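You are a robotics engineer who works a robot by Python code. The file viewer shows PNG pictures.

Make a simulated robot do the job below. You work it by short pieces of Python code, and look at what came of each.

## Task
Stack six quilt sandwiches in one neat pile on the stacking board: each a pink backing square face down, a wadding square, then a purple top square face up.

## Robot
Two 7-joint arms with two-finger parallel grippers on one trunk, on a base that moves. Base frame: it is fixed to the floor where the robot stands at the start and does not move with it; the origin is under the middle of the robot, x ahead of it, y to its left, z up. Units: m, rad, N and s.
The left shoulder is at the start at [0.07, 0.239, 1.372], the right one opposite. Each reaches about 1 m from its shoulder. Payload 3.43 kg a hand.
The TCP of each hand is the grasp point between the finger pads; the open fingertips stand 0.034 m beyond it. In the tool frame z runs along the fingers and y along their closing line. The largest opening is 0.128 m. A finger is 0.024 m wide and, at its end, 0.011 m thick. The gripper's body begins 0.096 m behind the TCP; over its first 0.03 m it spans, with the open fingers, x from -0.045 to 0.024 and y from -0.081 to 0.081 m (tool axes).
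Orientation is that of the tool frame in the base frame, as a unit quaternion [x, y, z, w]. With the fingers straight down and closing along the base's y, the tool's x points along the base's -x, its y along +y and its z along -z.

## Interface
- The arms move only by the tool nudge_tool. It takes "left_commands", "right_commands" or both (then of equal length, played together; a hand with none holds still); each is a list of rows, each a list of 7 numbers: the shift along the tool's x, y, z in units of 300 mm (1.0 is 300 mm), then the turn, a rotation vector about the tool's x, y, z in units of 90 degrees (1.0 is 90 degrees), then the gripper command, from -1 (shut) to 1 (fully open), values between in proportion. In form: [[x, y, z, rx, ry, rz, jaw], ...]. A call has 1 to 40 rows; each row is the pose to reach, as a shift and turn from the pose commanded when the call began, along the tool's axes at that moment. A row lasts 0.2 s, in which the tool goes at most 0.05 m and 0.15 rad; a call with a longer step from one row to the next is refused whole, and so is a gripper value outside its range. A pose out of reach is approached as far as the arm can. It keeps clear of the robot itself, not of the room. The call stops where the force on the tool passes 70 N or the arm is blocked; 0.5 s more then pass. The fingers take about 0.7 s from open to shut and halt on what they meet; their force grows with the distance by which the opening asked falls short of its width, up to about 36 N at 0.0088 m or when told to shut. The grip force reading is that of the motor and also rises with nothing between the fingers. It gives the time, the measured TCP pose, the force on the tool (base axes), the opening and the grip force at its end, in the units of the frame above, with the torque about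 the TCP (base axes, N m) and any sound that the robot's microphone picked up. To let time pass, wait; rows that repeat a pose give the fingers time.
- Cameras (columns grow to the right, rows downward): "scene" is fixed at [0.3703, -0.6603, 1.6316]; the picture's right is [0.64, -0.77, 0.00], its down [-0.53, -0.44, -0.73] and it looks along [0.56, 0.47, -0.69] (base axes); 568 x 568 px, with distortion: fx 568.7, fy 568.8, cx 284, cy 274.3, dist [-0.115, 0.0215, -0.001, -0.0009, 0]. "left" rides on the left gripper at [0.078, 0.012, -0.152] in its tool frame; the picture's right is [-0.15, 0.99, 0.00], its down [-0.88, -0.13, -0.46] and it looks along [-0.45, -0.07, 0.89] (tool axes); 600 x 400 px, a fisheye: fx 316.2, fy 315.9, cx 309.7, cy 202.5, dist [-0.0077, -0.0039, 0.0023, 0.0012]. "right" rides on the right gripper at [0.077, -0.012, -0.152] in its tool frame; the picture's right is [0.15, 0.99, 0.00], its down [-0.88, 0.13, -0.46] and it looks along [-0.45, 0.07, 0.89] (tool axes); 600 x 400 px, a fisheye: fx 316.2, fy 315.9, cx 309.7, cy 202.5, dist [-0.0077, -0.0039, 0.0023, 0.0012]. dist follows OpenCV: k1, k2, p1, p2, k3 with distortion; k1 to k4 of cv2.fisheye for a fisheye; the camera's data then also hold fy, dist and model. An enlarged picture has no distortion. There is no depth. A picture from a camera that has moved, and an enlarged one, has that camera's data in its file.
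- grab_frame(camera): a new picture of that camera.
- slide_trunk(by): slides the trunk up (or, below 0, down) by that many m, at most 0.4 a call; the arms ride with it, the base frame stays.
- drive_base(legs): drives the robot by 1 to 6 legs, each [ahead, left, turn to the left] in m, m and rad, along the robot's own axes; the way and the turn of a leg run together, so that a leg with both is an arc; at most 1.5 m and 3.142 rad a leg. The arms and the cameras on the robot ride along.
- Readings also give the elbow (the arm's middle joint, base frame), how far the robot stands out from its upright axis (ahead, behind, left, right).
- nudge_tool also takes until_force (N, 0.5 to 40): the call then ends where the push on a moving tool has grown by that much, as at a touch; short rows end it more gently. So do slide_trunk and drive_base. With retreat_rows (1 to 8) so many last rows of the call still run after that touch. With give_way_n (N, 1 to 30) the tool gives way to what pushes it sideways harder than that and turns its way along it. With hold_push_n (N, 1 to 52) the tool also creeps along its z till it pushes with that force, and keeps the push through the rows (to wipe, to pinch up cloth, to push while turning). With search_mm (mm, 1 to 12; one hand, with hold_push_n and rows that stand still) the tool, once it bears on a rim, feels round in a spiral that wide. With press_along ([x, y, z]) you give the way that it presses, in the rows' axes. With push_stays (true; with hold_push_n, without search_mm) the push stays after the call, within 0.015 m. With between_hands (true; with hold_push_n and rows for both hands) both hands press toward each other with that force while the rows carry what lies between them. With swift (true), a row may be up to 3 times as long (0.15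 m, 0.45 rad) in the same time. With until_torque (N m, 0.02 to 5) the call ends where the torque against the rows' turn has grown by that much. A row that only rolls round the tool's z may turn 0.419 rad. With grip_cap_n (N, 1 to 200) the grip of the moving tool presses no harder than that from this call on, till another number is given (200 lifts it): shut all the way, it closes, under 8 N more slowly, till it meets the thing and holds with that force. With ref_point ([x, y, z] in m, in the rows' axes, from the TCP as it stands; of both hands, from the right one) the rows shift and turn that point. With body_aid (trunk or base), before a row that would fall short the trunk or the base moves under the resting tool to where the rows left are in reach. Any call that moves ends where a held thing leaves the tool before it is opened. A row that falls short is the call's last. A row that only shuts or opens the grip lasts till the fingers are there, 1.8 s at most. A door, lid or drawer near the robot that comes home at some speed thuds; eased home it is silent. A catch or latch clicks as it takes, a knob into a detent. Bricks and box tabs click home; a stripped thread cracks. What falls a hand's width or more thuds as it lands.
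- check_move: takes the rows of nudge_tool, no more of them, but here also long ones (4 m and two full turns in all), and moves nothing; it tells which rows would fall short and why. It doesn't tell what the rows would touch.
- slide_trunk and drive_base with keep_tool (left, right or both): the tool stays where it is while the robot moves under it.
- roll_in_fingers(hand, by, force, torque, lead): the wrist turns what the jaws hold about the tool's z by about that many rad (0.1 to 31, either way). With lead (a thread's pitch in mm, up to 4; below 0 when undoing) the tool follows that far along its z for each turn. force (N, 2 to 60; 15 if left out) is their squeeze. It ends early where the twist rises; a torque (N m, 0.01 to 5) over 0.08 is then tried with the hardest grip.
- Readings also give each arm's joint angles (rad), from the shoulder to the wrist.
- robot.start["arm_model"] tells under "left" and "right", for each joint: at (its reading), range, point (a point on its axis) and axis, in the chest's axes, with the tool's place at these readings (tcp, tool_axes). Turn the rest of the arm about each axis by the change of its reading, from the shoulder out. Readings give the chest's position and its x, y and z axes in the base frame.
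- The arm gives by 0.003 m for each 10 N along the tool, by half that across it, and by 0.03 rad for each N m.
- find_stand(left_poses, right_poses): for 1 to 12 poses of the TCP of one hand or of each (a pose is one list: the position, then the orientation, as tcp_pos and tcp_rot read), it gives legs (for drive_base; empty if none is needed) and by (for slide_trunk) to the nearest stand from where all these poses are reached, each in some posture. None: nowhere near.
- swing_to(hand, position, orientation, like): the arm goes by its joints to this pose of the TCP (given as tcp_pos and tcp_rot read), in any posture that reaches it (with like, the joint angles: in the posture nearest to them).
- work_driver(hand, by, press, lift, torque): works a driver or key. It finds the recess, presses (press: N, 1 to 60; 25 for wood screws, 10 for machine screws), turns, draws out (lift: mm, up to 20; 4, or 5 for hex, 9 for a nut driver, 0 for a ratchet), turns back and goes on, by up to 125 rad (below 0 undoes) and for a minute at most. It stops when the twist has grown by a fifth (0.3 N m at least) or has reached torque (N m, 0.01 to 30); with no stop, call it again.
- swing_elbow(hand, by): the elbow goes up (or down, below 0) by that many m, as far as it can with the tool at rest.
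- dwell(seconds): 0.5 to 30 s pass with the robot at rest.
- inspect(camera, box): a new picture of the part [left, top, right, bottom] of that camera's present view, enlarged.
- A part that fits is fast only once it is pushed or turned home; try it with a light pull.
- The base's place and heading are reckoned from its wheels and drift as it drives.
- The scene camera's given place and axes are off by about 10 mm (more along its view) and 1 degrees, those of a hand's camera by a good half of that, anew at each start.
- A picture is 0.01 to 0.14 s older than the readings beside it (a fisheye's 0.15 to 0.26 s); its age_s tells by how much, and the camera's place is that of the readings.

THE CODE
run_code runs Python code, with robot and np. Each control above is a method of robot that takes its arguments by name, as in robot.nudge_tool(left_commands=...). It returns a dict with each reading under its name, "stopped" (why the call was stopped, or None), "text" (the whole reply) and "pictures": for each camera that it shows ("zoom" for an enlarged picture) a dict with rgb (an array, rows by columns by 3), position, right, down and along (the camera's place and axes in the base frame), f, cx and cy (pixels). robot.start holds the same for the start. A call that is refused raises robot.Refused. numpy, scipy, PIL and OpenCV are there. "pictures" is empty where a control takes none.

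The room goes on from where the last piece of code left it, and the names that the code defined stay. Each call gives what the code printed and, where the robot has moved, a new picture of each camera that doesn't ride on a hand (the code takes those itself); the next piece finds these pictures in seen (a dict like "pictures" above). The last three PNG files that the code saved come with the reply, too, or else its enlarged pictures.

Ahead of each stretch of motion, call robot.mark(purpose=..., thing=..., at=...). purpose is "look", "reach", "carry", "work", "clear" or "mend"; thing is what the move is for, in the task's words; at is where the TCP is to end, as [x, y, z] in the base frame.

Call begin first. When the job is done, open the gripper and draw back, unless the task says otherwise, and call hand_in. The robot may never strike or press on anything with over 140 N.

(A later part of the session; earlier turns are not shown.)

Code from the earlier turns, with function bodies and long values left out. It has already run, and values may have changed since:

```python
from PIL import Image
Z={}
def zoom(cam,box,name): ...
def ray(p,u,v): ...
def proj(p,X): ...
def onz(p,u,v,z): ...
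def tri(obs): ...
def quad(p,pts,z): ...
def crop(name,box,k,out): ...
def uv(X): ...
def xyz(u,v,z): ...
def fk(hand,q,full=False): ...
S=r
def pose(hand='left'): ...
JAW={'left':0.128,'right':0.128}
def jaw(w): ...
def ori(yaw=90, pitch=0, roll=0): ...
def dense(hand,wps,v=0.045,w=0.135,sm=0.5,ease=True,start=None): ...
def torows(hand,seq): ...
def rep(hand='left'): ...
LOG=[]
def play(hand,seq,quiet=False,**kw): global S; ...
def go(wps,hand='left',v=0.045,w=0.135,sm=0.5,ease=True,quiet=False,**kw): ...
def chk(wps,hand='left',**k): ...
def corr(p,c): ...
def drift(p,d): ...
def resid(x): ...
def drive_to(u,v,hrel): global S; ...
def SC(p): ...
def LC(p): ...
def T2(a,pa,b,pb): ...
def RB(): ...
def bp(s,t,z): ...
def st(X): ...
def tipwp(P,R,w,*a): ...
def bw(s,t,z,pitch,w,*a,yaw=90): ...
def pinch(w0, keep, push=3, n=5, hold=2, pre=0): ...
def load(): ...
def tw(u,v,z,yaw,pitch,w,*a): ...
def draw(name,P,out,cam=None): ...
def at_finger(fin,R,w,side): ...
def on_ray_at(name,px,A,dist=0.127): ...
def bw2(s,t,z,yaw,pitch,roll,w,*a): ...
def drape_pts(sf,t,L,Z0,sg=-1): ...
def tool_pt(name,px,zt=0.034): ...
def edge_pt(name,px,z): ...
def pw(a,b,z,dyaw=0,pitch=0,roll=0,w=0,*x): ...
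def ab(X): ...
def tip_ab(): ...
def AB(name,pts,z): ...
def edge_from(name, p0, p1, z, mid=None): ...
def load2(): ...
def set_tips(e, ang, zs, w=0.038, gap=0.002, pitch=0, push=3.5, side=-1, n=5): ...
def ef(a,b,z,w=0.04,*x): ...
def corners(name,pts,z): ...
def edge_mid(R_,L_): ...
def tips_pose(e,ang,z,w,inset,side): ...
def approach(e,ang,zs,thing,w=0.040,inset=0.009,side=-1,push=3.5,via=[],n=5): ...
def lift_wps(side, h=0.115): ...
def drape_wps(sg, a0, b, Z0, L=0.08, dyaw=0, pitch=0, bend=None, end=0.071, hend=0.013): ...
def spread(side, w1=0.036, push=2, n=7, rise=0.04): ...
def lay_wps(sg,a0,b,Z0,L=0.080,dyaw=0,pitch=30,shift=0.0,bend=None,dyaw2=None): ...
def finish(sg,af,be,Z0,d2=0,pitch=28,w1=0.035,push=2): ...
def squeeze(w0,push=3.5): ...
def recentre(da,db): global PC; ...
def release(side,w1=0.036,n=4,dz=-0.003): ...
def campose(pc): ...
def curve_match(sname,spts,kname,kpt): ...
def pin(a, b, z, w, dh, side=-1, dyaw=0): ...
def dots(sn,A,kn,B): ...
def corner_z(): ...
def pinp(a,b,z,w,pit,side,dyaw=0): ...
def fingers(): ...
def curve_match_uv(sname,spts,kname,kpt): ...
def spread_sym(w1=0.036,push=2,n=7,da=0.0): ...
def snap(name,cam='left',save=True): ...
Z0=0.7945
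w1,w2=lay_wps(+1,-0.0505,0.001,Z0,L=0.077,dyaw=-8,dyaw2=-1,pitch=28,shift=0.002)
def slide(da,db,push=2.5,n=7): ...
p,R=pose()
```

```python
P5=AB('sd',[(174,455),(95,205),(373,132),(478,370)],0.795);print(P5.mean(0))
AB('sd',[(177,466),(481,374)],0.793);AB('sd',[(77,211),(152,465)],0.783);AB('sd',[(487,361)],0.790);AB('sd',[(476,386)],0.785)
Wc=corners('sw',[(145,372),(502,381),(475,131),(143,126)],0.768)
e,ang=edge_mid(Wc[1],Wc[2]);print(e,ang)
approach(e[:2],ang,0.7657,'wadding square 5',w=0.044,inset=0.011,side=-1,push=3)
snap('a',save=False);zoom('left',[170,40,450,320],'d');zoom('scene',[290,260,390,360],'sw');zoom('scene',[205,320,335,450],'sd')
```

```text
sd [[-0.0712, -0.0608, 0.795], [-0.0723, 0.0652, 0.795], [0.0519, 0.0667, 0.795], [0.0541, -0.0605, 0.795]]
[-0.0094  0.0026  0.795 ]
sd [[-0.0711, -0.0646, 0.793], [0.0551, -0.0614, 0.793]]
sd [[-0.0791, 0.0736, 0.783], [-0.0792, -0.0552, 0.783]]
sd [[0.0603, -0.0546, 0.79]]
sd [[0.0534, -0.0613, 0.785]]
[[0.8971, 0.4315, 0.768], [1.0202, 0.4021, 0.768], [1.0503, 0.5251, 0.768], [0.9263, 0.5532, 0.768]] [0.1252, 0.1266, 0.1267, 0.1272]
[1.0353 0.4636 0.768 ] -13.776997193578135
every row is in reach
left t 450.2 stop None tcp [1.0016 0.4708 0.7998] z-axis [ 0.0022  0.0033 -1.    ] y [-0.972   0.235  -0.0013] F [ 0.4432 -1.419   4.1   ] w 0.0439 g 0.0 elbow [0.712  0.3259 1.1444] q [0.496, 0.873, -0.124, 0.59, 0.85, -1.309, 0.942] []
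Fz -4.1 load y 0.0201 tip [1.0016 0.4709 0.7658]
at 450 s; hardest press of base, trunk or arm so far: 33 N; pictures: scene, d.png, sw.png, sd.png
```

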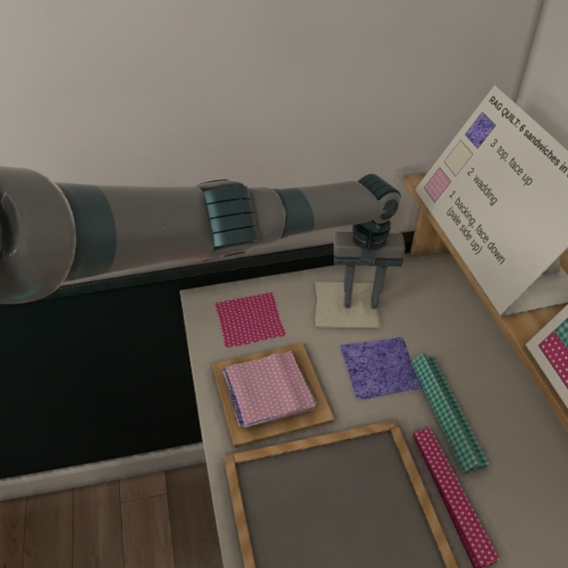

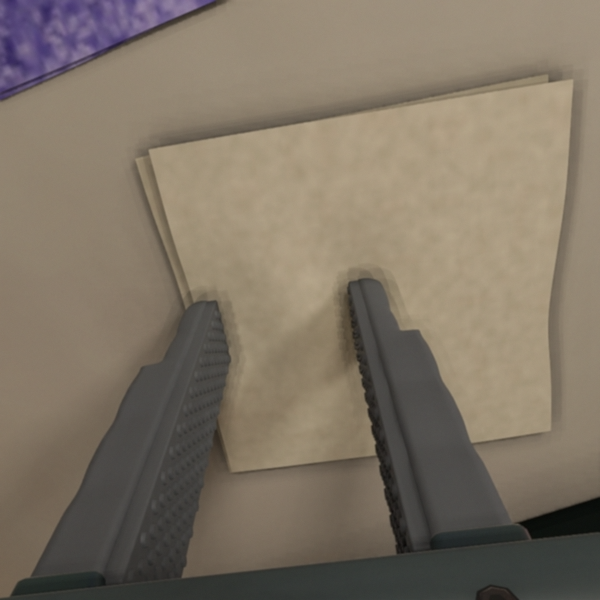

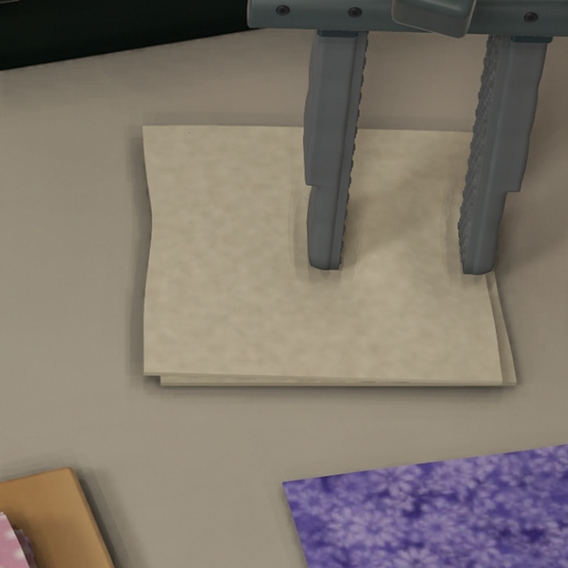

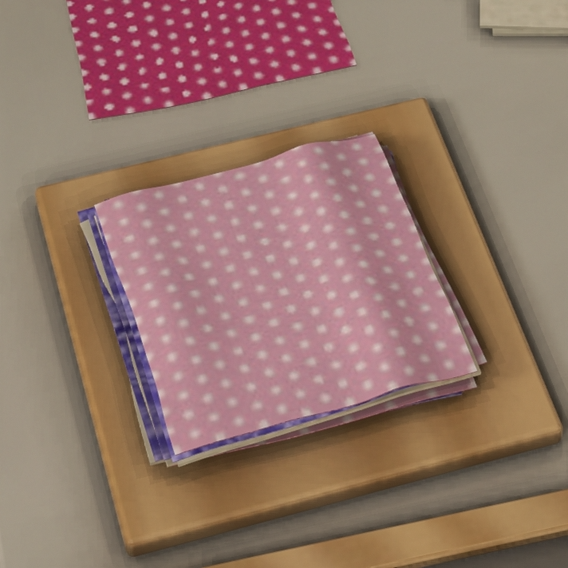

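```python
recentre(-0.010,0.004)
squeeze(0.044,3);print(S['left_width'])
snap('a',save=False);zoom('left',[170,40,450,320],'d');zoom('scene',[330,280,395,345],'sw')
```

```text
[-0.0045 -0.0037]
left t 451.9 stop None tcp [1.0017 0.4706 0.7999] z-axis [-0.0033  0.0022 -1.    ] y [-0.9714  0.2375  0.0038] F [0.7581 0.8217 2.4   ] w 0.0034 g 36.3 elbow [0.7124 0.3259 1.146 ] q [0.501, 0.871, -0.126, 0.585, 0.846, -1.312, 0.939] []
Fz -2.4 load y 0.0119 tip [1.0016 0.4707 0.7659]
0.0034
at 452 s; hardest press of base, trunk or arm so far: 33 N; pictures: scene, d.png, sw.png
```

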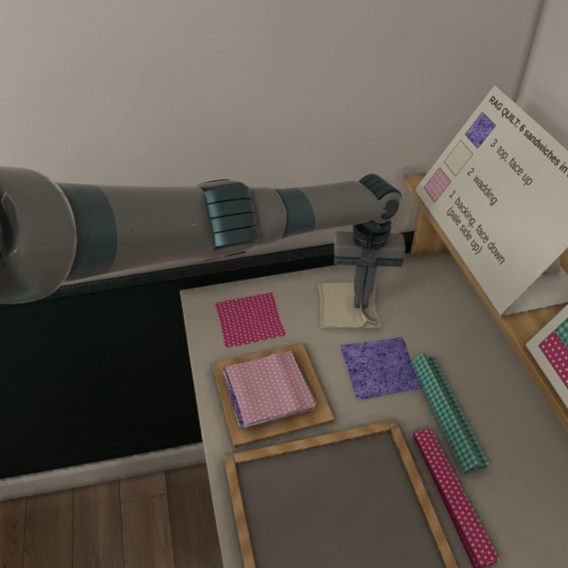

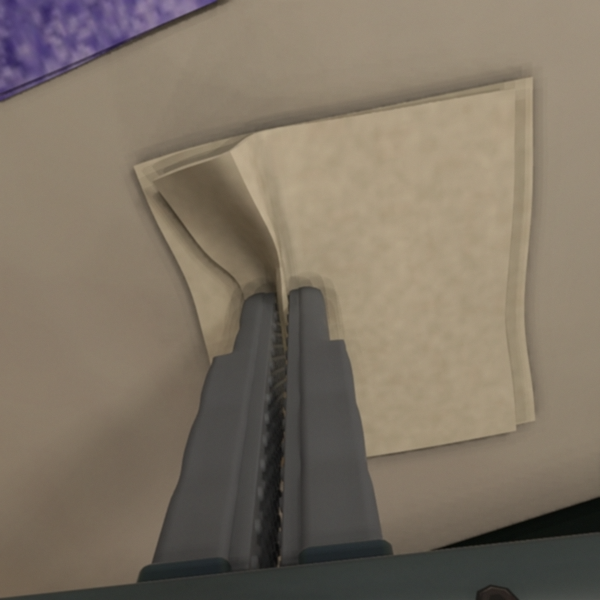

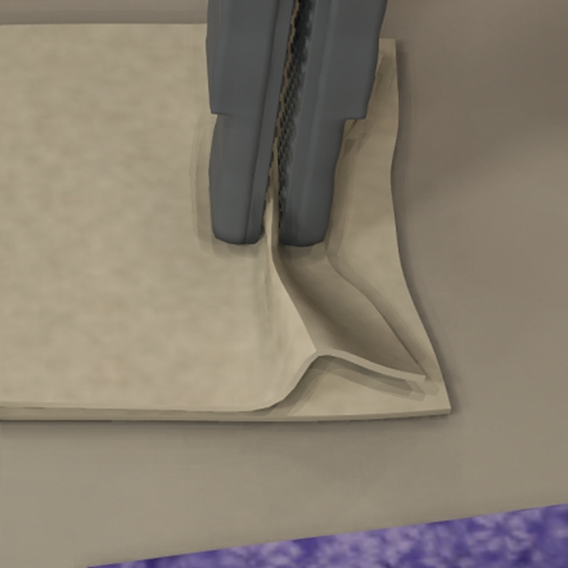

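```python
Z0=0.7955
wps=lift_wps(-1,0.135)+[pw(-0.050,0,Z0+0.10,0)]
robot.mark(purpose='carry',thing='wadding square 5',at=list(pw(0.012,0,Z0+0.02,0,28)[0]))
chk(wps,v=0.038);go(wps,v=0.038)
snap('a',save=False);zoom('scene',[200,330,300,430],'sh');zoom('left',[250,50,370,170],'h');zoom('scene',[290,260,390,360],'sw');print(tip_ab())
```

```text
every row is in reach
left t 456.3 stop None tcp [0.7258 0.2815 0.9288] z-axis [-0.0008 -0.0018 -1.    ] y [-0.9944 -0.1059  0.001 ] F [ 0.7396  0.1817 -0.4   ] w 0.0034 g 35.8 elbow [0.4107 0.4108 1.1427] q [-0.682, 0.838, 0.529, 2.25, 0.965, -1.698, 2.152] []
[-0.0498 -0.0025  0.8948]
at 456 s; hardest press of base, trunk or arm so far: 33 N; pictures: scene, sh.png, h.png, sw.png
```

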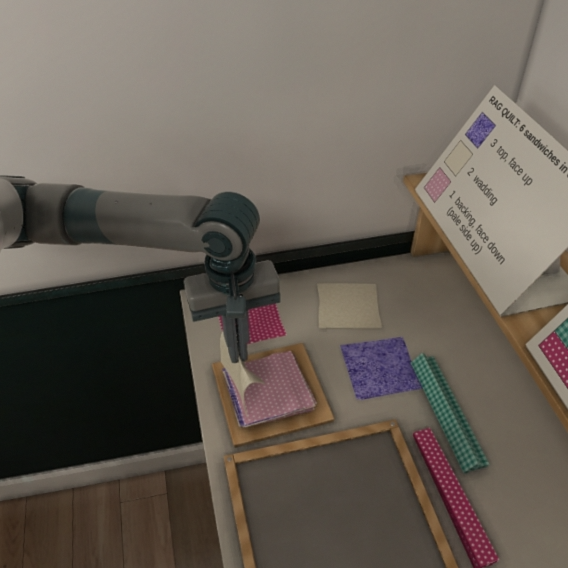

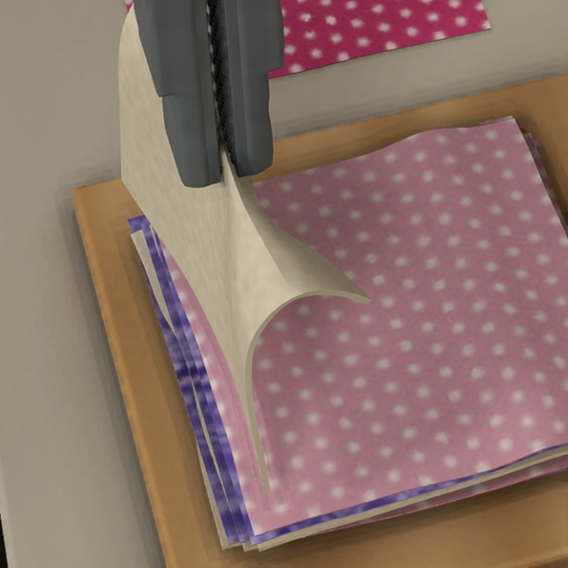

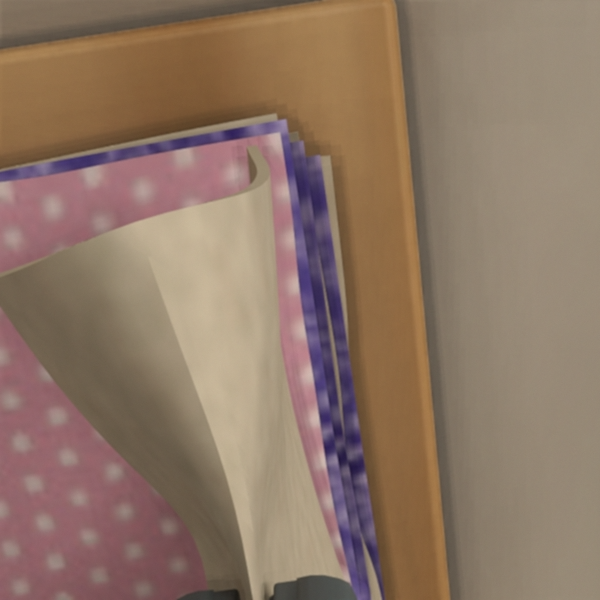

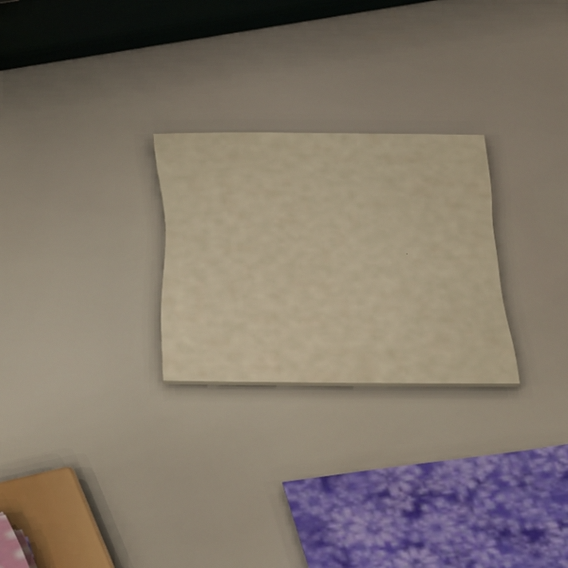

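```python
X1=ab(st(T2('sh',(266,493),'h',(251,146))));print(X1)
AB('sh',[(122,178),(175,258),(225,355)],0.815)
wps=[pw(-0.046,0.0,Z0+0.084,-5,0,0,0,0.015),pw(-0.045,0.0,Z0+0.073,-5,0,0,0,0.011),pw(-0.039,0.0,Z0+0.061,-4,0,0,0,0.014),
     pw(-0.023,0.0,Z0+0.045,-3,8),pw(-0.005,0.0,Z0+0.031,-2,19),pw(0.009,0.0,Z0+0.021,-1,28)]
go(wps,sm=0.35)
snap('a',save=False);zoom('scene',[205,320,335,450],'sd');zoom('left',[170,0,490,320],'d');print(tip_ab())
```

```text
[0.7266 0.2216 0.8115] [0.0003, 0.0003]
[-0.0555 -0.062   0.8115]
sh [[-0.0702, 0.0615, 0.815], [-0.0615, 0.0259, 0.815], [-0.0557, -0.0138, 0.815]]
left t 458.9 stop None tcp [0.7671 0.2908 0.8469] z-axis [ 0.4671  0.055  -0.8825] y [-0.8788 -0.0815 -0.4702] F [-0.5995 -0.2014  0.    ] w 0.0034 g 36.1 elbow [0.3191 0.3355 1.0878] q [-0.726, 0.541, 0.445, 2.143, 0.503, -1.094, 1.95] []
[0.0082 0.0025 0.8169]
at 459 s; hardest press of base, trunk or arm so far: 33 N; pictures: scene, sd.png, d.png
```

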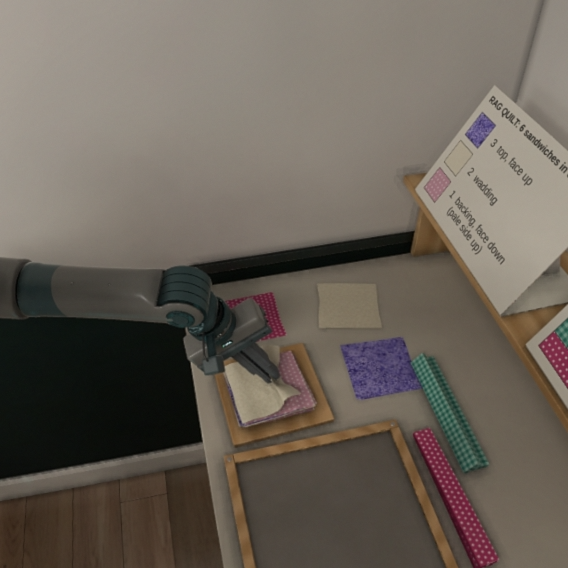

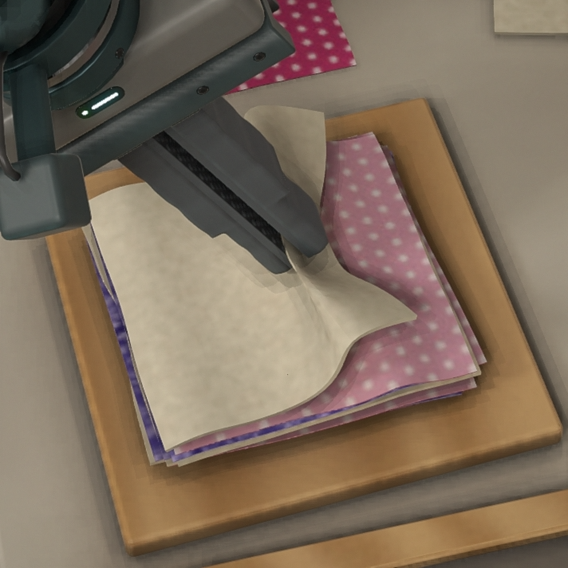

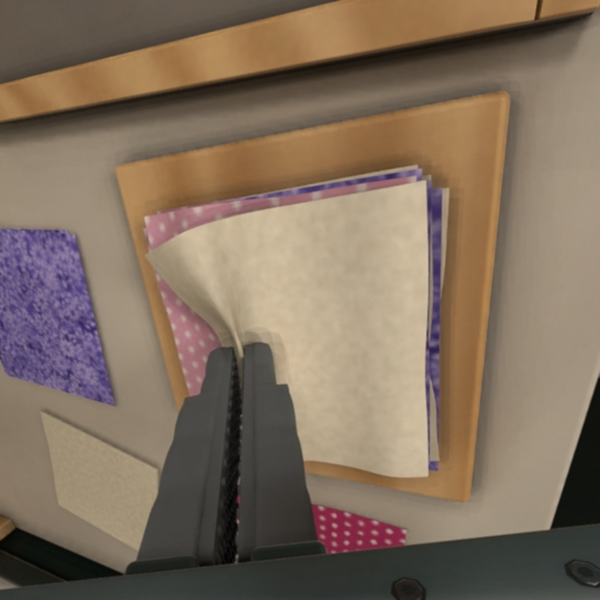

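```python
AB('sd',[(166,450),(90,200)],0.798)
robot.mark(purpose='clear',thing='wadding square 5',at=list(pw(0.025,0,Z0+0.03,0,28)[0]))
release(+1,dz=-0.001)
snap('a',save=False);zoom('scene',[205,320,335,450],'sd');zoom('scene',[402,342,452,392],'sg1');zoom('scene',[450,440,495,485],'sg2');print(tip_ab())
```

```text
sd [[-0.0639, -0.0636, 0.798], [-0.0641, 0.0621, 0.798]]
[0.0226 0.0012 0.8216]
at 460 s; hardest press of base, trunk or arm so far: 33 N; pictures: scene, sd.png, sg1.png, sg2.png
```

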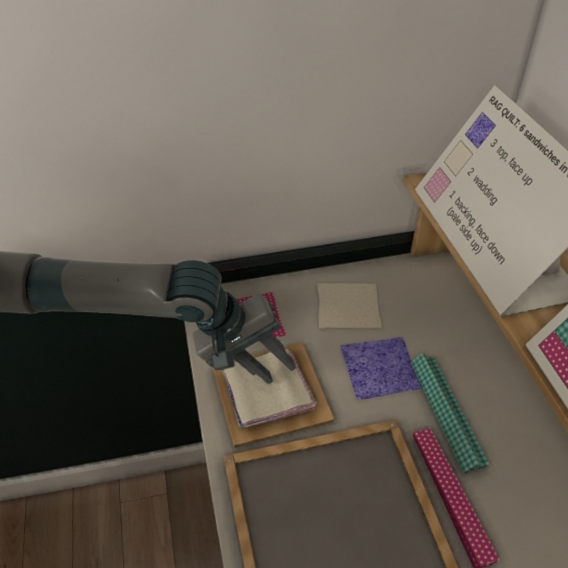

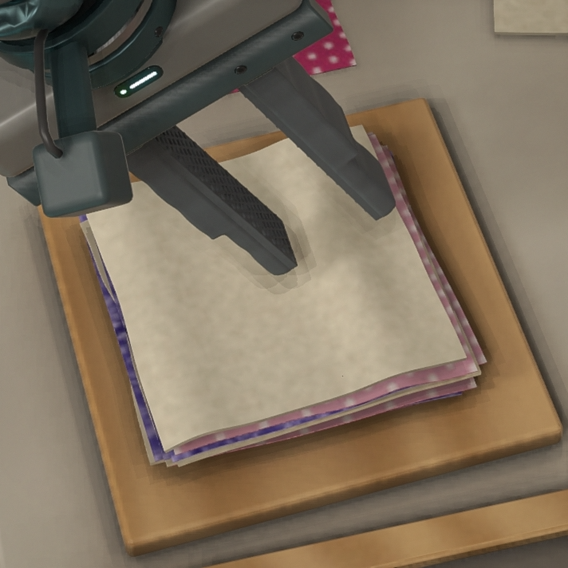

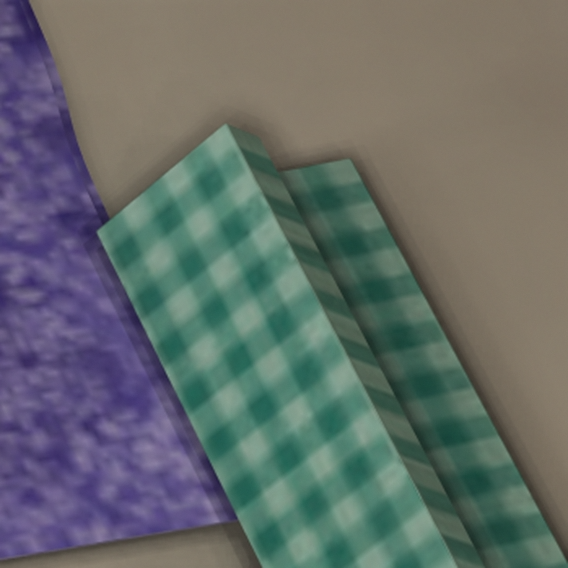

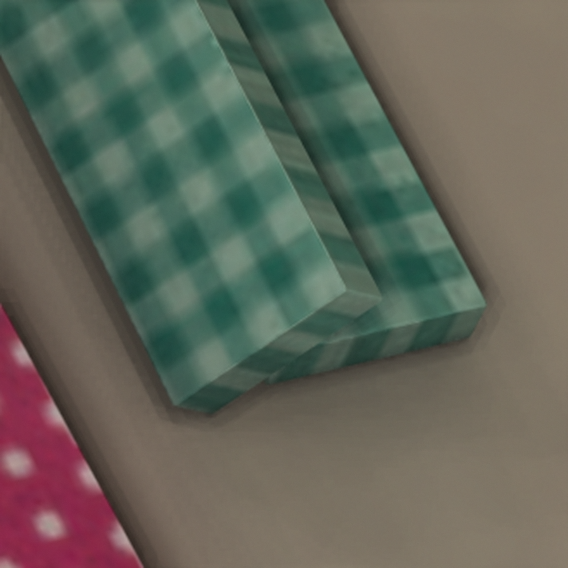

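```python
AB('sd',[(166,450),(467,356),(362,125)],0.798)
from scipy.optimize import least_squares
def res(x):
    Wd,T,ul,vl,ut,vt,phi,Ln,ul2,ut2=x;zt=0.762;c,s_=np.cos(phi),np.sin(phi);r=[]
    pts=[('sg2',(485,305),(ul+Wd,vl,zt+T)),('sg2',(470,338),(ul+Wd,vl,zt)),('sg2',(270,383),(ul,vl,zt)),
         ('sg2',(208,415),(ut,vt,zt)),('sg2',(173,404),(ut-T*s_,vt,zt+T*c)),('sg2',(381,297),(ut+Wd*c,vt,zt+Wd*s_)),('sg2',(345,289),(ut+Wd*c-T*s_,vt,zt+Wd*s_+T*c)),
         ('sg1',(97,232),(ut2-T*s_,vt+Ln,zt+T*c)),('sg1',(255,133),(ut2+Wd*c,vt+Ln,zt+Wd*s_)),('sg1',(227,124),(ut2+Wd*c-T*s_,vt+Ln,zt+Wd*s_+T*c)),('sg1',(350,159),(ul2+Wd,vl+Ln,zt+T))]
    for n,px,q in pts: r+=list(uv(onz(SC(Z[n]),*px,q[2]))[:2]-np.array(q[:2]))
    return np.array(r)*1000
sol=least_squares(res,[0.03,0.008,1.076,0.073,1.066,0.071,0.6,0.24,1.072,1.062],x_scale=[.01]*6+[.3,.01,.01,.01]);print(sol.x.round(4),np.degrees(sol.x[6]),sol.fun.round(1))
Z['sstart']=robot.start['pictures']['scene']
corners('sstart',[(412.3,358.8),(427,355.5),(490.5,461),(473,466)],0.778)
```

```text
sd [[-0.0639, -0.0636, 0.798], [0.0614, -0.0589, 0.798], [0.0578, 0.0656, 0.798]]
[0.0312 0.0083 1.0753 0.0736 1.0657 0.0705 0.917  0.2348 1.0685 1.0591] 52.54098942707173 [-0.2  0.4 -0.4 -0.1  0.6 -0.7 -0.3 -0.2  0.   0.1  0.2  0.4  0.1  0.2 -0.1 -0.4 -0.1  0.4  0.2 -0.4 -0.   0.4]
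[[1.0542, 0.3053, 0.778], [1.0847, 0.3068, 0.778], [1.1073, 0.0751, 0.778], [1.0748, 0.0735, 0.778]] [0.2327, 0.0305, 0.2328, 0.0325]
at 460 s; hardest press of base, trunk or arm so far: 33 N; pictures: none, as the robot has not moved
```

```python
def res2(x):
    Wd,T,ul,vl,ut,vt,phi,Ln,ul2,ut2,zb=x;zt=0.762;c,s_=np.cos(phi),np.sin(phi);r=[]
    pts=[('sg2',(485,305),(ul+Wd,vl,zt+T)),('sg2',(470,338),(ul+Wd,vl,zt)),('sg2',(270,383),(ul,vl,zt)),
         ('sg2',(208,415),(ut,vt,zb)),('sg2',(173,404),(ut-T*s_,vt,zb+T*c)),('sg2',(381,297),(ut+Wd*c,vt,zb+Wd*s_)),('sg2',(345,289),(ut+Wd*c-T*s_,vt,zb+Wd*s_+T*c)),
         ('sg1',(97,232),(ut2-T*s_,vt+Ln,zb+T*c)),('sg1',(255,133),(ut2+Wd*c,vt+Ln,zb+Wd*s_)),('sg1',(227,124),(ut2+Wd*c-T*s_,vt+Ln,zb+Wd*s_+T*c)),('sg1',(350,159),(ul2+Wd,vl+Ln,zt+T))]
    for n,px,q in pts: r+=list(uv(onz(SC(Z[n]),*px,q[2]))[:2]-np.array(q[:2]))
    r+=[(zt+T-zb)*c-(ul-ut)*s_,(zt+T-zb)*c-(ul2-ut2)*s_,(zb-0.762)*0.3]
    return np.array(r)*1000
sol=least_squares(res2,[0.03,0.008,1.076,0.073,1.066,0.071,0.7,0.24,1.072,1.062,0.762],x_scale=[.01]*6+[.3,.01,.01,.01,.01]);print(sol.x.round(4),np.degrees(sol.x[6]),sol.fun.round(1))
print(np.linalg.norm(uv(SC(Z['sg2'])['position'])[:2]), uv(SC(Z['sg2'])['position']))
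```

```text
[0.0313 0.0084 1.0751 0.0735 1.0668 0.0716 0.9179 0.2352 1.0684 1.0602 0.7597] 52.59336815682684 [-0.2  0.5 -0.4  0.   0.7 -0.6 -0.4 -0.3  0.  -0.   0.1  0.3  0.1  0.1 -0.1 -0.3 -0.1  0.5  0.2 -0.3  0.   0.1 -0.2 -0.1 -0.7]
0.7447615140712112 [ 0.6839 -0.2949  1.6286]
at 460 s; hardest press of base, trunk or arm so far: 33 N; pictures: none, as the robot has not moved
```

```python
corners('sg',[(143,358),(205,343)],0.778)
GA=1.7;GV=0.195
def gp(ufar,z,w,*a): return tw(ufar-w/2,GV,z,90+GA,0,w,*a)
p,R=pose();tip=uv(p+R.apply([0,0,0.034]))
wps=[tw(tip[0]+0.045,tip[1]-0.015,0.845,90+GA,20,0.045),gp(1.108,0.825,0.056),gp(1.110,0.7865,0.056,0.016)]
robot.mark(purpose='mend',thing='green fabric strip',at=list(wps[-1][0]))
chk(wps,v=0.04);go(wps,v=0.04)
snap('a');zoom('scene',[410,370,490,450],'sg');zoom('scene',[205,320,335,450],'sd')
```

```text
[[1.0006, 0.1551, 0.778], [1.0319, 0.1567, 0.778]] [0.0313, 0.0313]
every row is in reach
left t 462.6 stop stopped in row 11 (left hand): the force on the tool passed its limit at 101 N (the readings are from after the stop); the commanded pose is now the measured one tcp [1.0656 0.203  0.8559] z-axis [ 0.0199 -0.0095 -0.9998] y [-0.9992 -0.0354 -0.0195] F [0.397  1.3009 0.    ] w 0.0567 g 0.0 elbow [0.7218 0.256  1.0914] q [0.496, 0.67, -0.215, 1.222, 0.696, -1.639, 1.819] []
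at 463 s; hardest force stop 101 N; hardest press of base, trunk or arm so far: 33 N; pictures: scene, a.png, sg.png, sd.png
```

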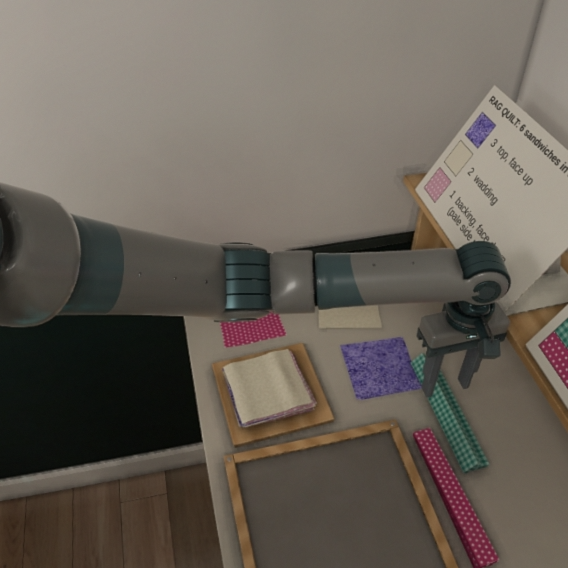

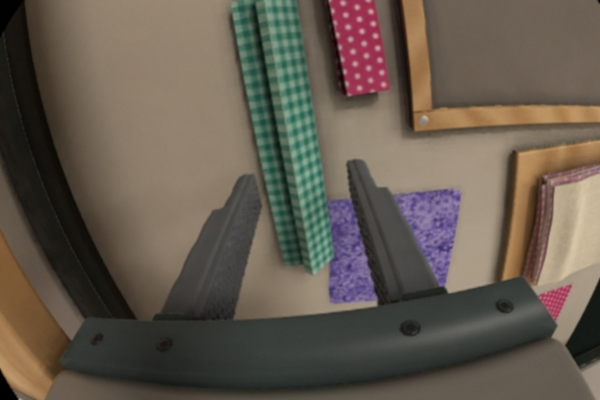

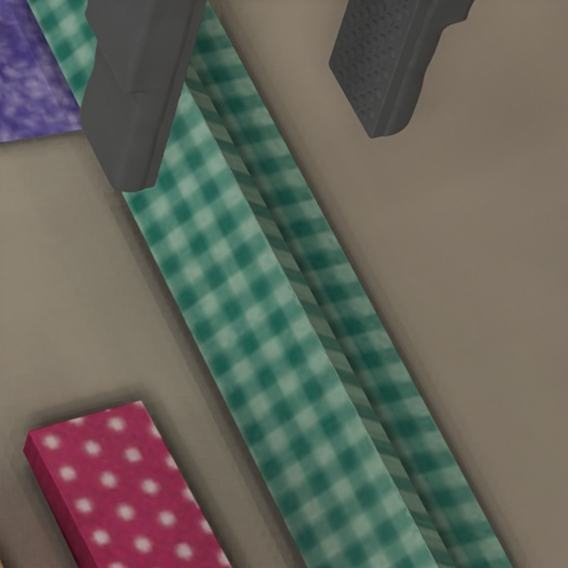

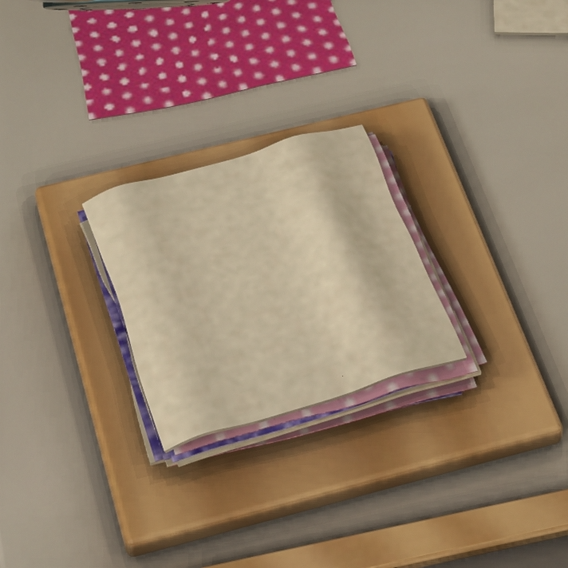

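```python
zoom('scene',[400,200,568,400],'sx')
A_=robot.start['pictures']['scene']['rgb'];B_=robot.grab_frame(camera='scene')['pictures']['scene']['rgb']
im=np.concatenate([A_[70:440,390:],B_[70:440,390:]],1);Image.fromarray(im).resize((im.shape[1]*2,im.shape[0]*2),Image.LANCZOS).save('cmp.png')
snap('r',cam='right');print(LOG[-1]['text'])
```

```text
time_s: 462.6
left_tcp_pos: [0.9732, -0.4792, 0.8559]
left_tcp_rot: [-0.462, 0.887, -0.011, 0.0]
left_force: [1.1, 0.8, 0.0]
left_torque: [-0.01, 0.0, -0.03]
left_width: 0.0567
left_gripper_force: 0.0
left_joint angles: [0.496, 0.67, -0.215, 1.222, 0.696, -1.639, 1.819]
left_elbow: [0.7305, -0.2299, 1.0914]
right_tcp_pos: [0.2461, -0.8473, 1.0897]
right_tcp_rot: [0.441, 0.897, 0.001, -0.001]
right_force: [0.2, 0.5, -0.4]
right_torque: [0.04, 0.02, -0.04]
right_width: 0.1281
right_gripper_force: 0.0
right_joint angles: [1.031, 0.918, -1.038, 2.3, 1.384, -1.841, 1.269]
right_elbow: [-0.0747, -0.928, 1.2432]
left joints allow a turn about the tool's z of: [5.061, -2.269]
trunk travel left (down, up): [-0.853, 0.087]
robot x, y, heading: [0.1765, -0.3311, -0.916]
stands out: [0.672, 0.299, 0.598, 0.643]
chest position: [0.1793, -0.3338, 1.3728]
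chest axes: [[0.6106, -0.7919, -0.0037], [0.7919, 0.6107, -0.0004], [0.0026, -0.0026, 1.0]]
hardest press of base, trunk or arm so far: 33 N
stops so far: 2, the hardest at 101 N
stopped in row 11 (left hand): the force on the tool passed its limit at 101 N (the readings are from after the stop); the commanded pose is now the measured one
at 463 s; hardest press of base, trunk or arm so far: 33 N; pictures: sx.png, cmp.png, r.png
```

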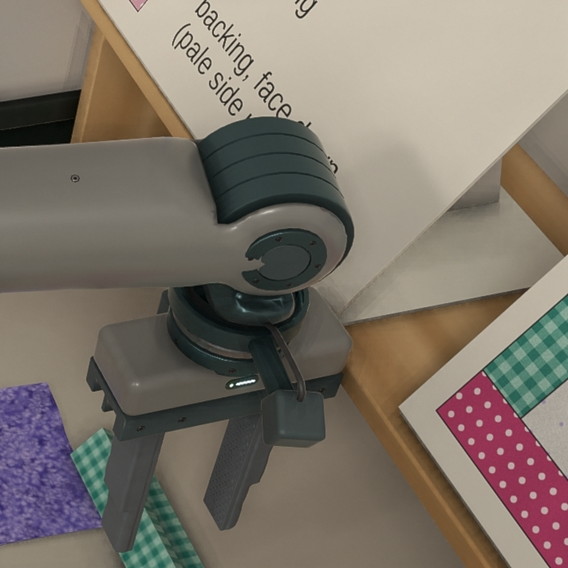

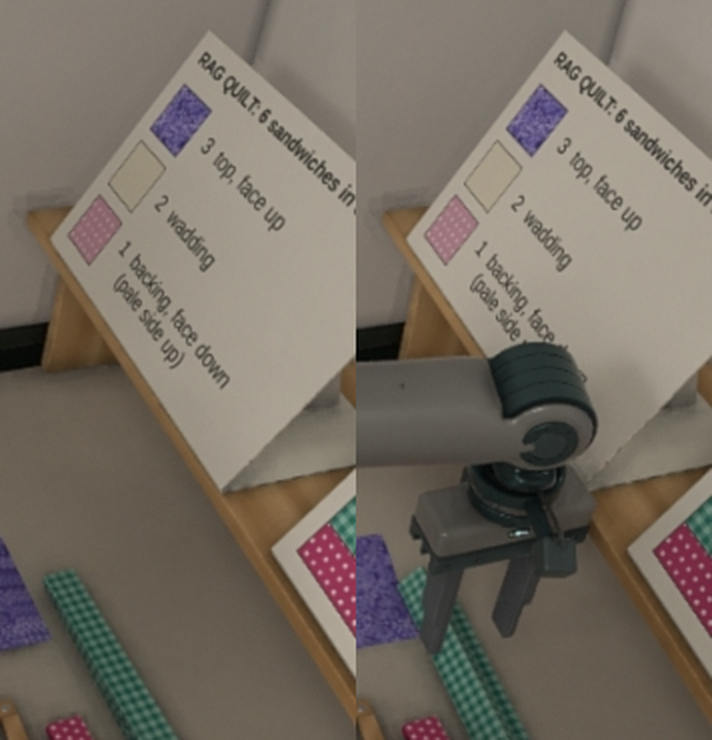

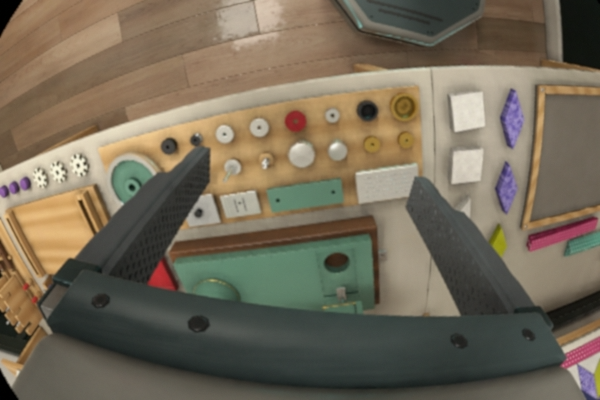

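```python
for z in (0.90,0.93,0.95,0.97,0.99):
    corners('sx',[(88,10),(185,135),(350,385),(470,560)],z)
zoom('left',[0,180,200,400],'lx')
```

```text
[[1.1651, 0.6205, 0.9], [1.178, 0.4652, 0.9], [1.1807, 0.2282, 0.9], [1.1846, 0.1003, 0.9]] [0.5205, 0.1559, 0.2369, 0.128]
[[1.1453, 0.5828, 0.93], [1.1576, 0.4339, 0.93], [1.1603, 0.2067, 0.93], [1.164, 0.084, 0.93]] [0.4991, 0.1494, 0.2272, 0.1227]
[[1.1321, 0.5577, 0.95], [1.1441, 0.413, 0.95], [1.1466, 0.1923, 0.95], [1.1503, 0.0732, 0.95]] [0.4848, 0.1452, 0.2207, 0.1192]
[[1.1189, 0.5325, 0.97], [1.1305, 0.3921, 0.97], [1.133, 0.178, 0.97], [1.1365, 0.0623, 0.97]] [0.4705, 0.1409, 0.2142, 0.1157]
[[1.1056, 0.5074, 0.99], [1.117, 0.3713, 0.99], [1.1194, 0.1636, 0.99], [1.1228, 0.0515, 0.99]] [0.4562, 0.1366, 0.2077, 0.1122]
at 463 s; hardest press of base, trunk or arm so far: 33 N; pictures: lx.png
```

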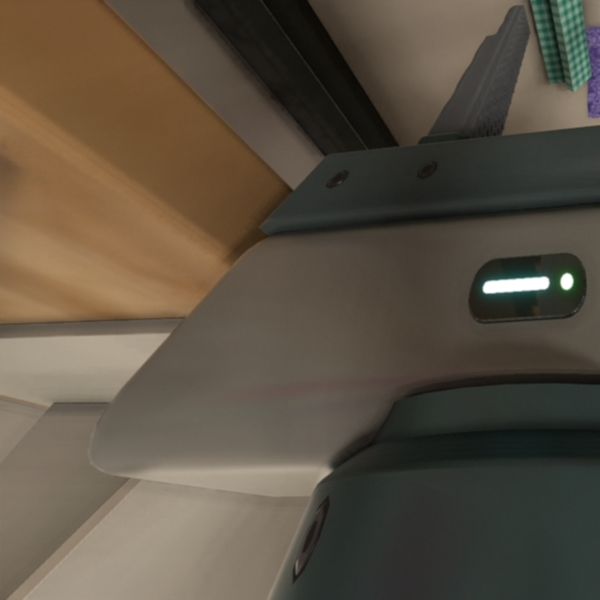

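```python
def gq(u,z,*a): return tw(u,0.195,z,90+GA,18,0,*a)
wps=[tw(1.055,0.200,0.820,90+GA,8,0.03,0.015),gq(1.050,0.800,0.015),gq(1.055,0.7835,0.012)]
robot.mark(purpose='mend',thing='green fabric strip',at=list(wps[-1][0]))
chk(wps);go(wps,sm=0.35)
snap('a',save=False);zoom('scene',[400,360,480,440],'sg');zoom('left',[200,60,400,260],'g')
```

```text
every row is in reach
left t 464.6 stop None tcp [1.044  0.1937 0.8174] z-axis [ 0.3038  0.0075 -0.9527] y [-0.9523 -0.0283 -0.3039] F [-0.7581 -0.8217 -0.3   ] w 0.0 g 26.9 elbow [0.6418 0.2779 1.0481] q [0.222, 0.663, -0.133, 1.475, 0.572, -1.339, 1.922] []
at 465 s; hardest press of base, trunk or arm so far: 33 N; pictures: scene, sg.png, g.png
```

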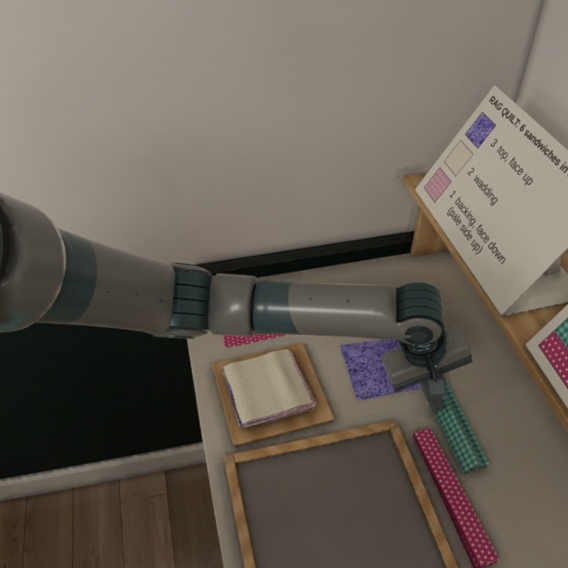

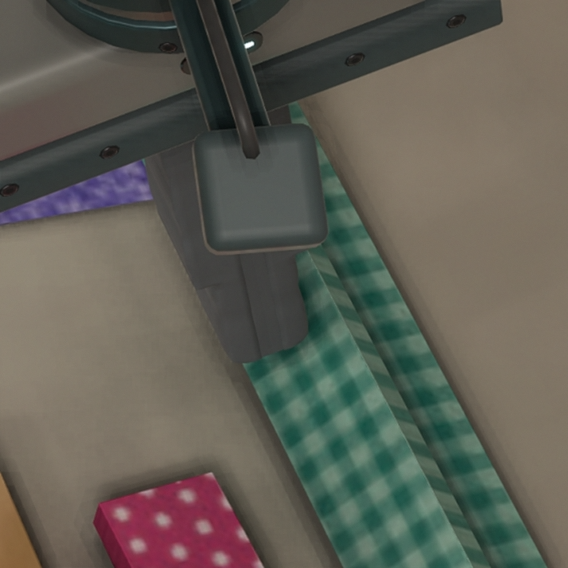

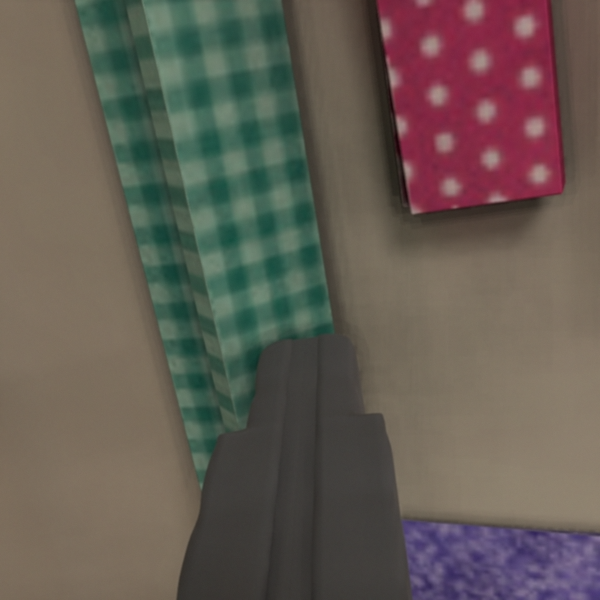

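```python
play('left',[gq(1.061,0.7815)[:3],gq(1.067,0.7815)[:3],gq(1.072,0.783)[:3],gq(1.075,0.7845)[:3]],until_force=6)
snap('a',save=False);zoom('scene',[400,345,500,485],'sg');zoom('left',[200,60,400,260],'g');zoom('scene',[450,440,495,485],'sg2')
```

```text
left t 466.2 stop None tcp [1.0642 0.1963 0.8178] z-axis [ 0.3101 -0.002  -0.9507] y [-0.9503 -0.0307 -0.3099] F [-0.0185 -0.64    0.7   ] w 0.0 g 27.5 elbow [0.6622 0.2686 1.049 ] q [0.274, 0.653, -0.14, 1.4, 0.583, -1.319, 1.881] []
at 466 s; hardest press of base, trunk or arm so far: 33 N; pictures: scene, sg.png, g.png, sg2.png
```

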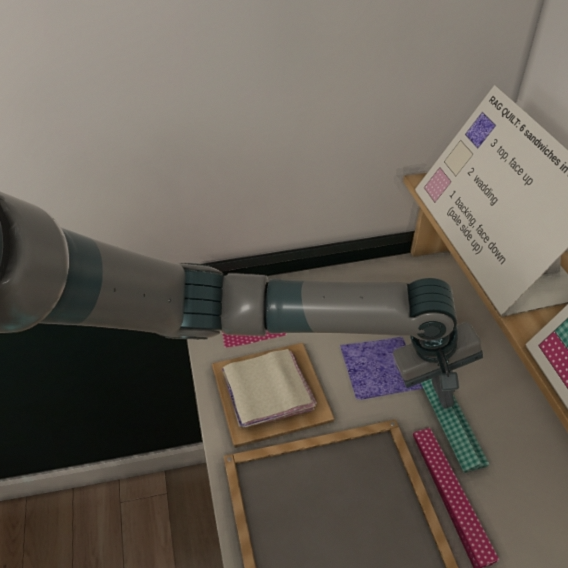

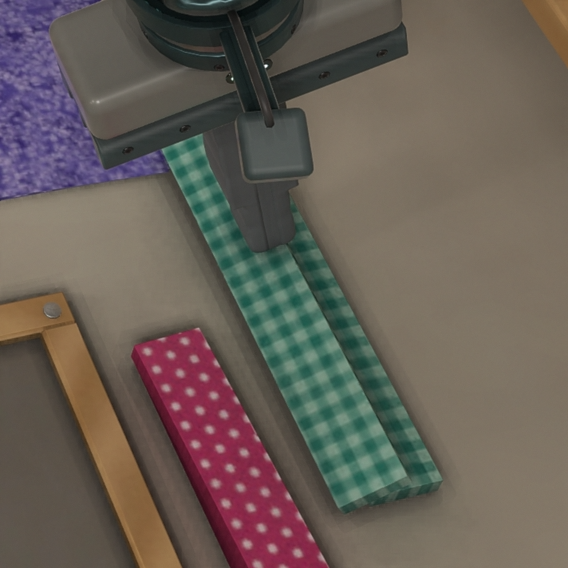

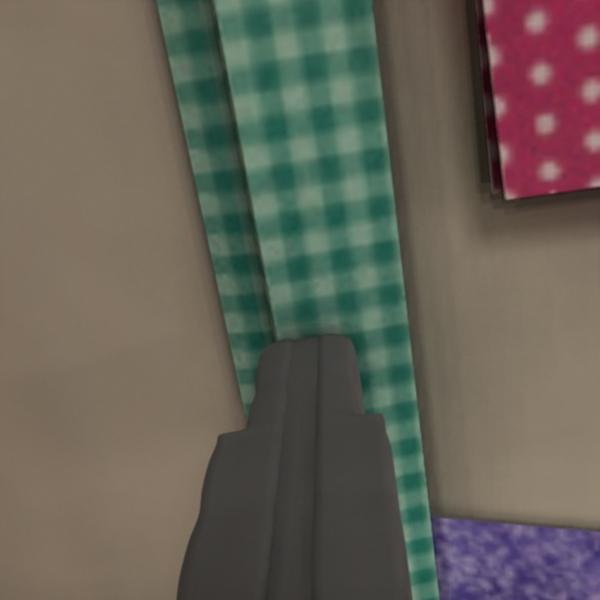

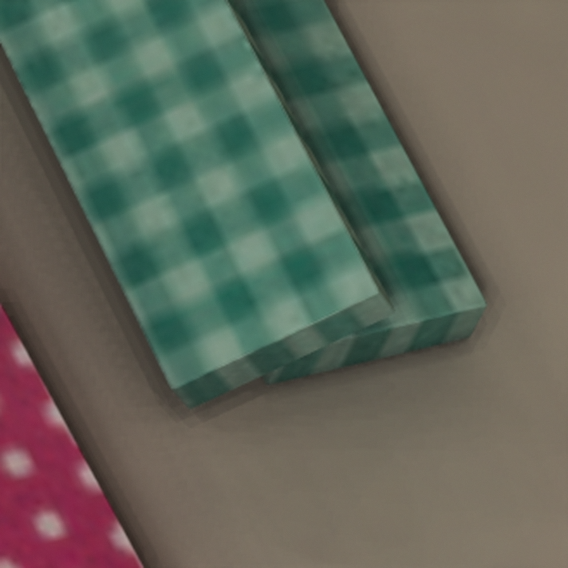

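```python
play('left',[gq(1.079,0.7835)[:3],gq(1.083,0.7825)[:3],gq(1.086,0.782)[:3]],until_force=4)
snap('a',save=False);zoom('left',[200,60,400,260],'g');zoom('scene',[450,440,495,485],'sg2')
```

```text
left t 467.5 stop stopped in row 3 (left hand): the force on the tool changed by as much as was asked; the commanded pose now lies on the row's line, as far along as the tool got tcp [1.0727 0.1952 0.8152] z-axis [ 0.3101 -0.002  -0.9507] y [-0.9503 -0.0307 -0.3099] F [-0.221   0.4595  1.3   ] w 0.0 g 27.3 elbow [0.6656 0.2624 1.0543] q [0.298, 0.644, -0.147, 1.365, 0.578, -1.309, 1.869] []
at 468 s; hardest press of base, trunk or arm so far: 33 N; pictures: scene, g.png, sg2.png
```

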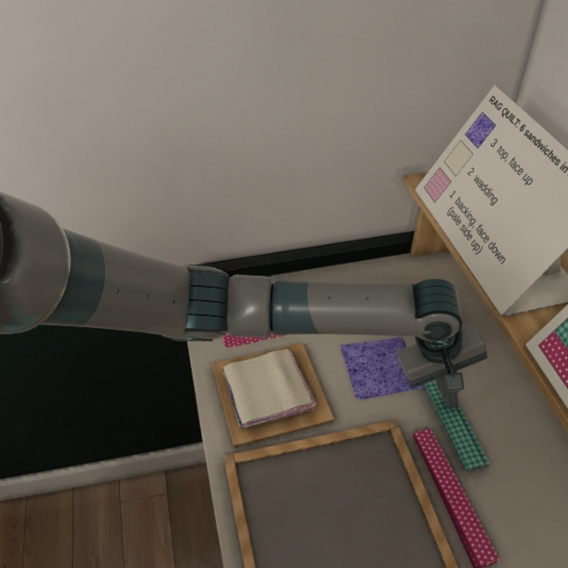

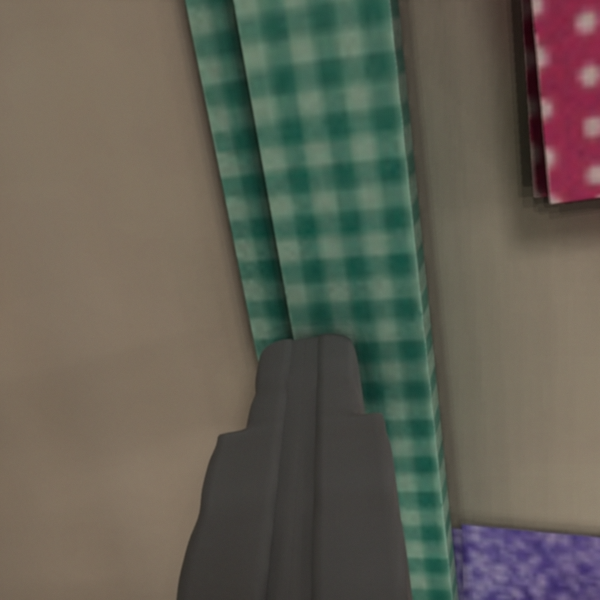

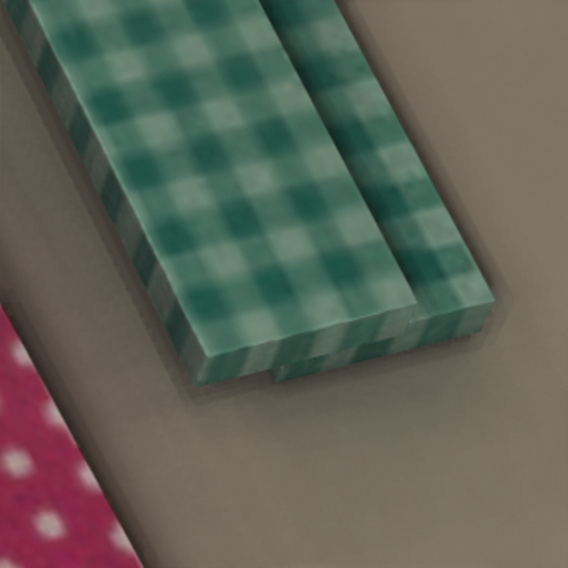

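```python
G1=corners('sg2',[(208,357),(416,303)],0.7787);G2=corners('sg2',[(494,300)],0.7703);G3=corners('sg2',[(277,382)],0.762)
over=G2[0][0]-G1[1][0];un=G1[0][0]-0.0034;print(over,un)
wps=[gq(1.081,0.791,0.012),gq(1.050,0.793,0.02),gq(1.044,0.7705,0.014)]
go(wps,sm=0.25,quiet=True)
snap('a',save=False);zoom('left',[200,60,400,260],'g');zoom('scene',[450,440,495,485],'sg2');p,R=pose();print(uv(p+R.apply([0,0,0.034])))
```

```text
[[1.0617, 0.071, 0.7787], [1.093, 0.0726, 0.7787]] [0.0314, 0.0314]
[[1.1078, 0.0745, 0.7703]] [0.0]
[[1.0769, 0.0729, 0.762]] [0.0]
0.01482659464570557 1.0582703281715287
[1.0422 0.1943 0.7683]
at 469 s; hardest press of base, trunk or arm so far: 33 N; pictures: scene, g.png, sg2.png
```

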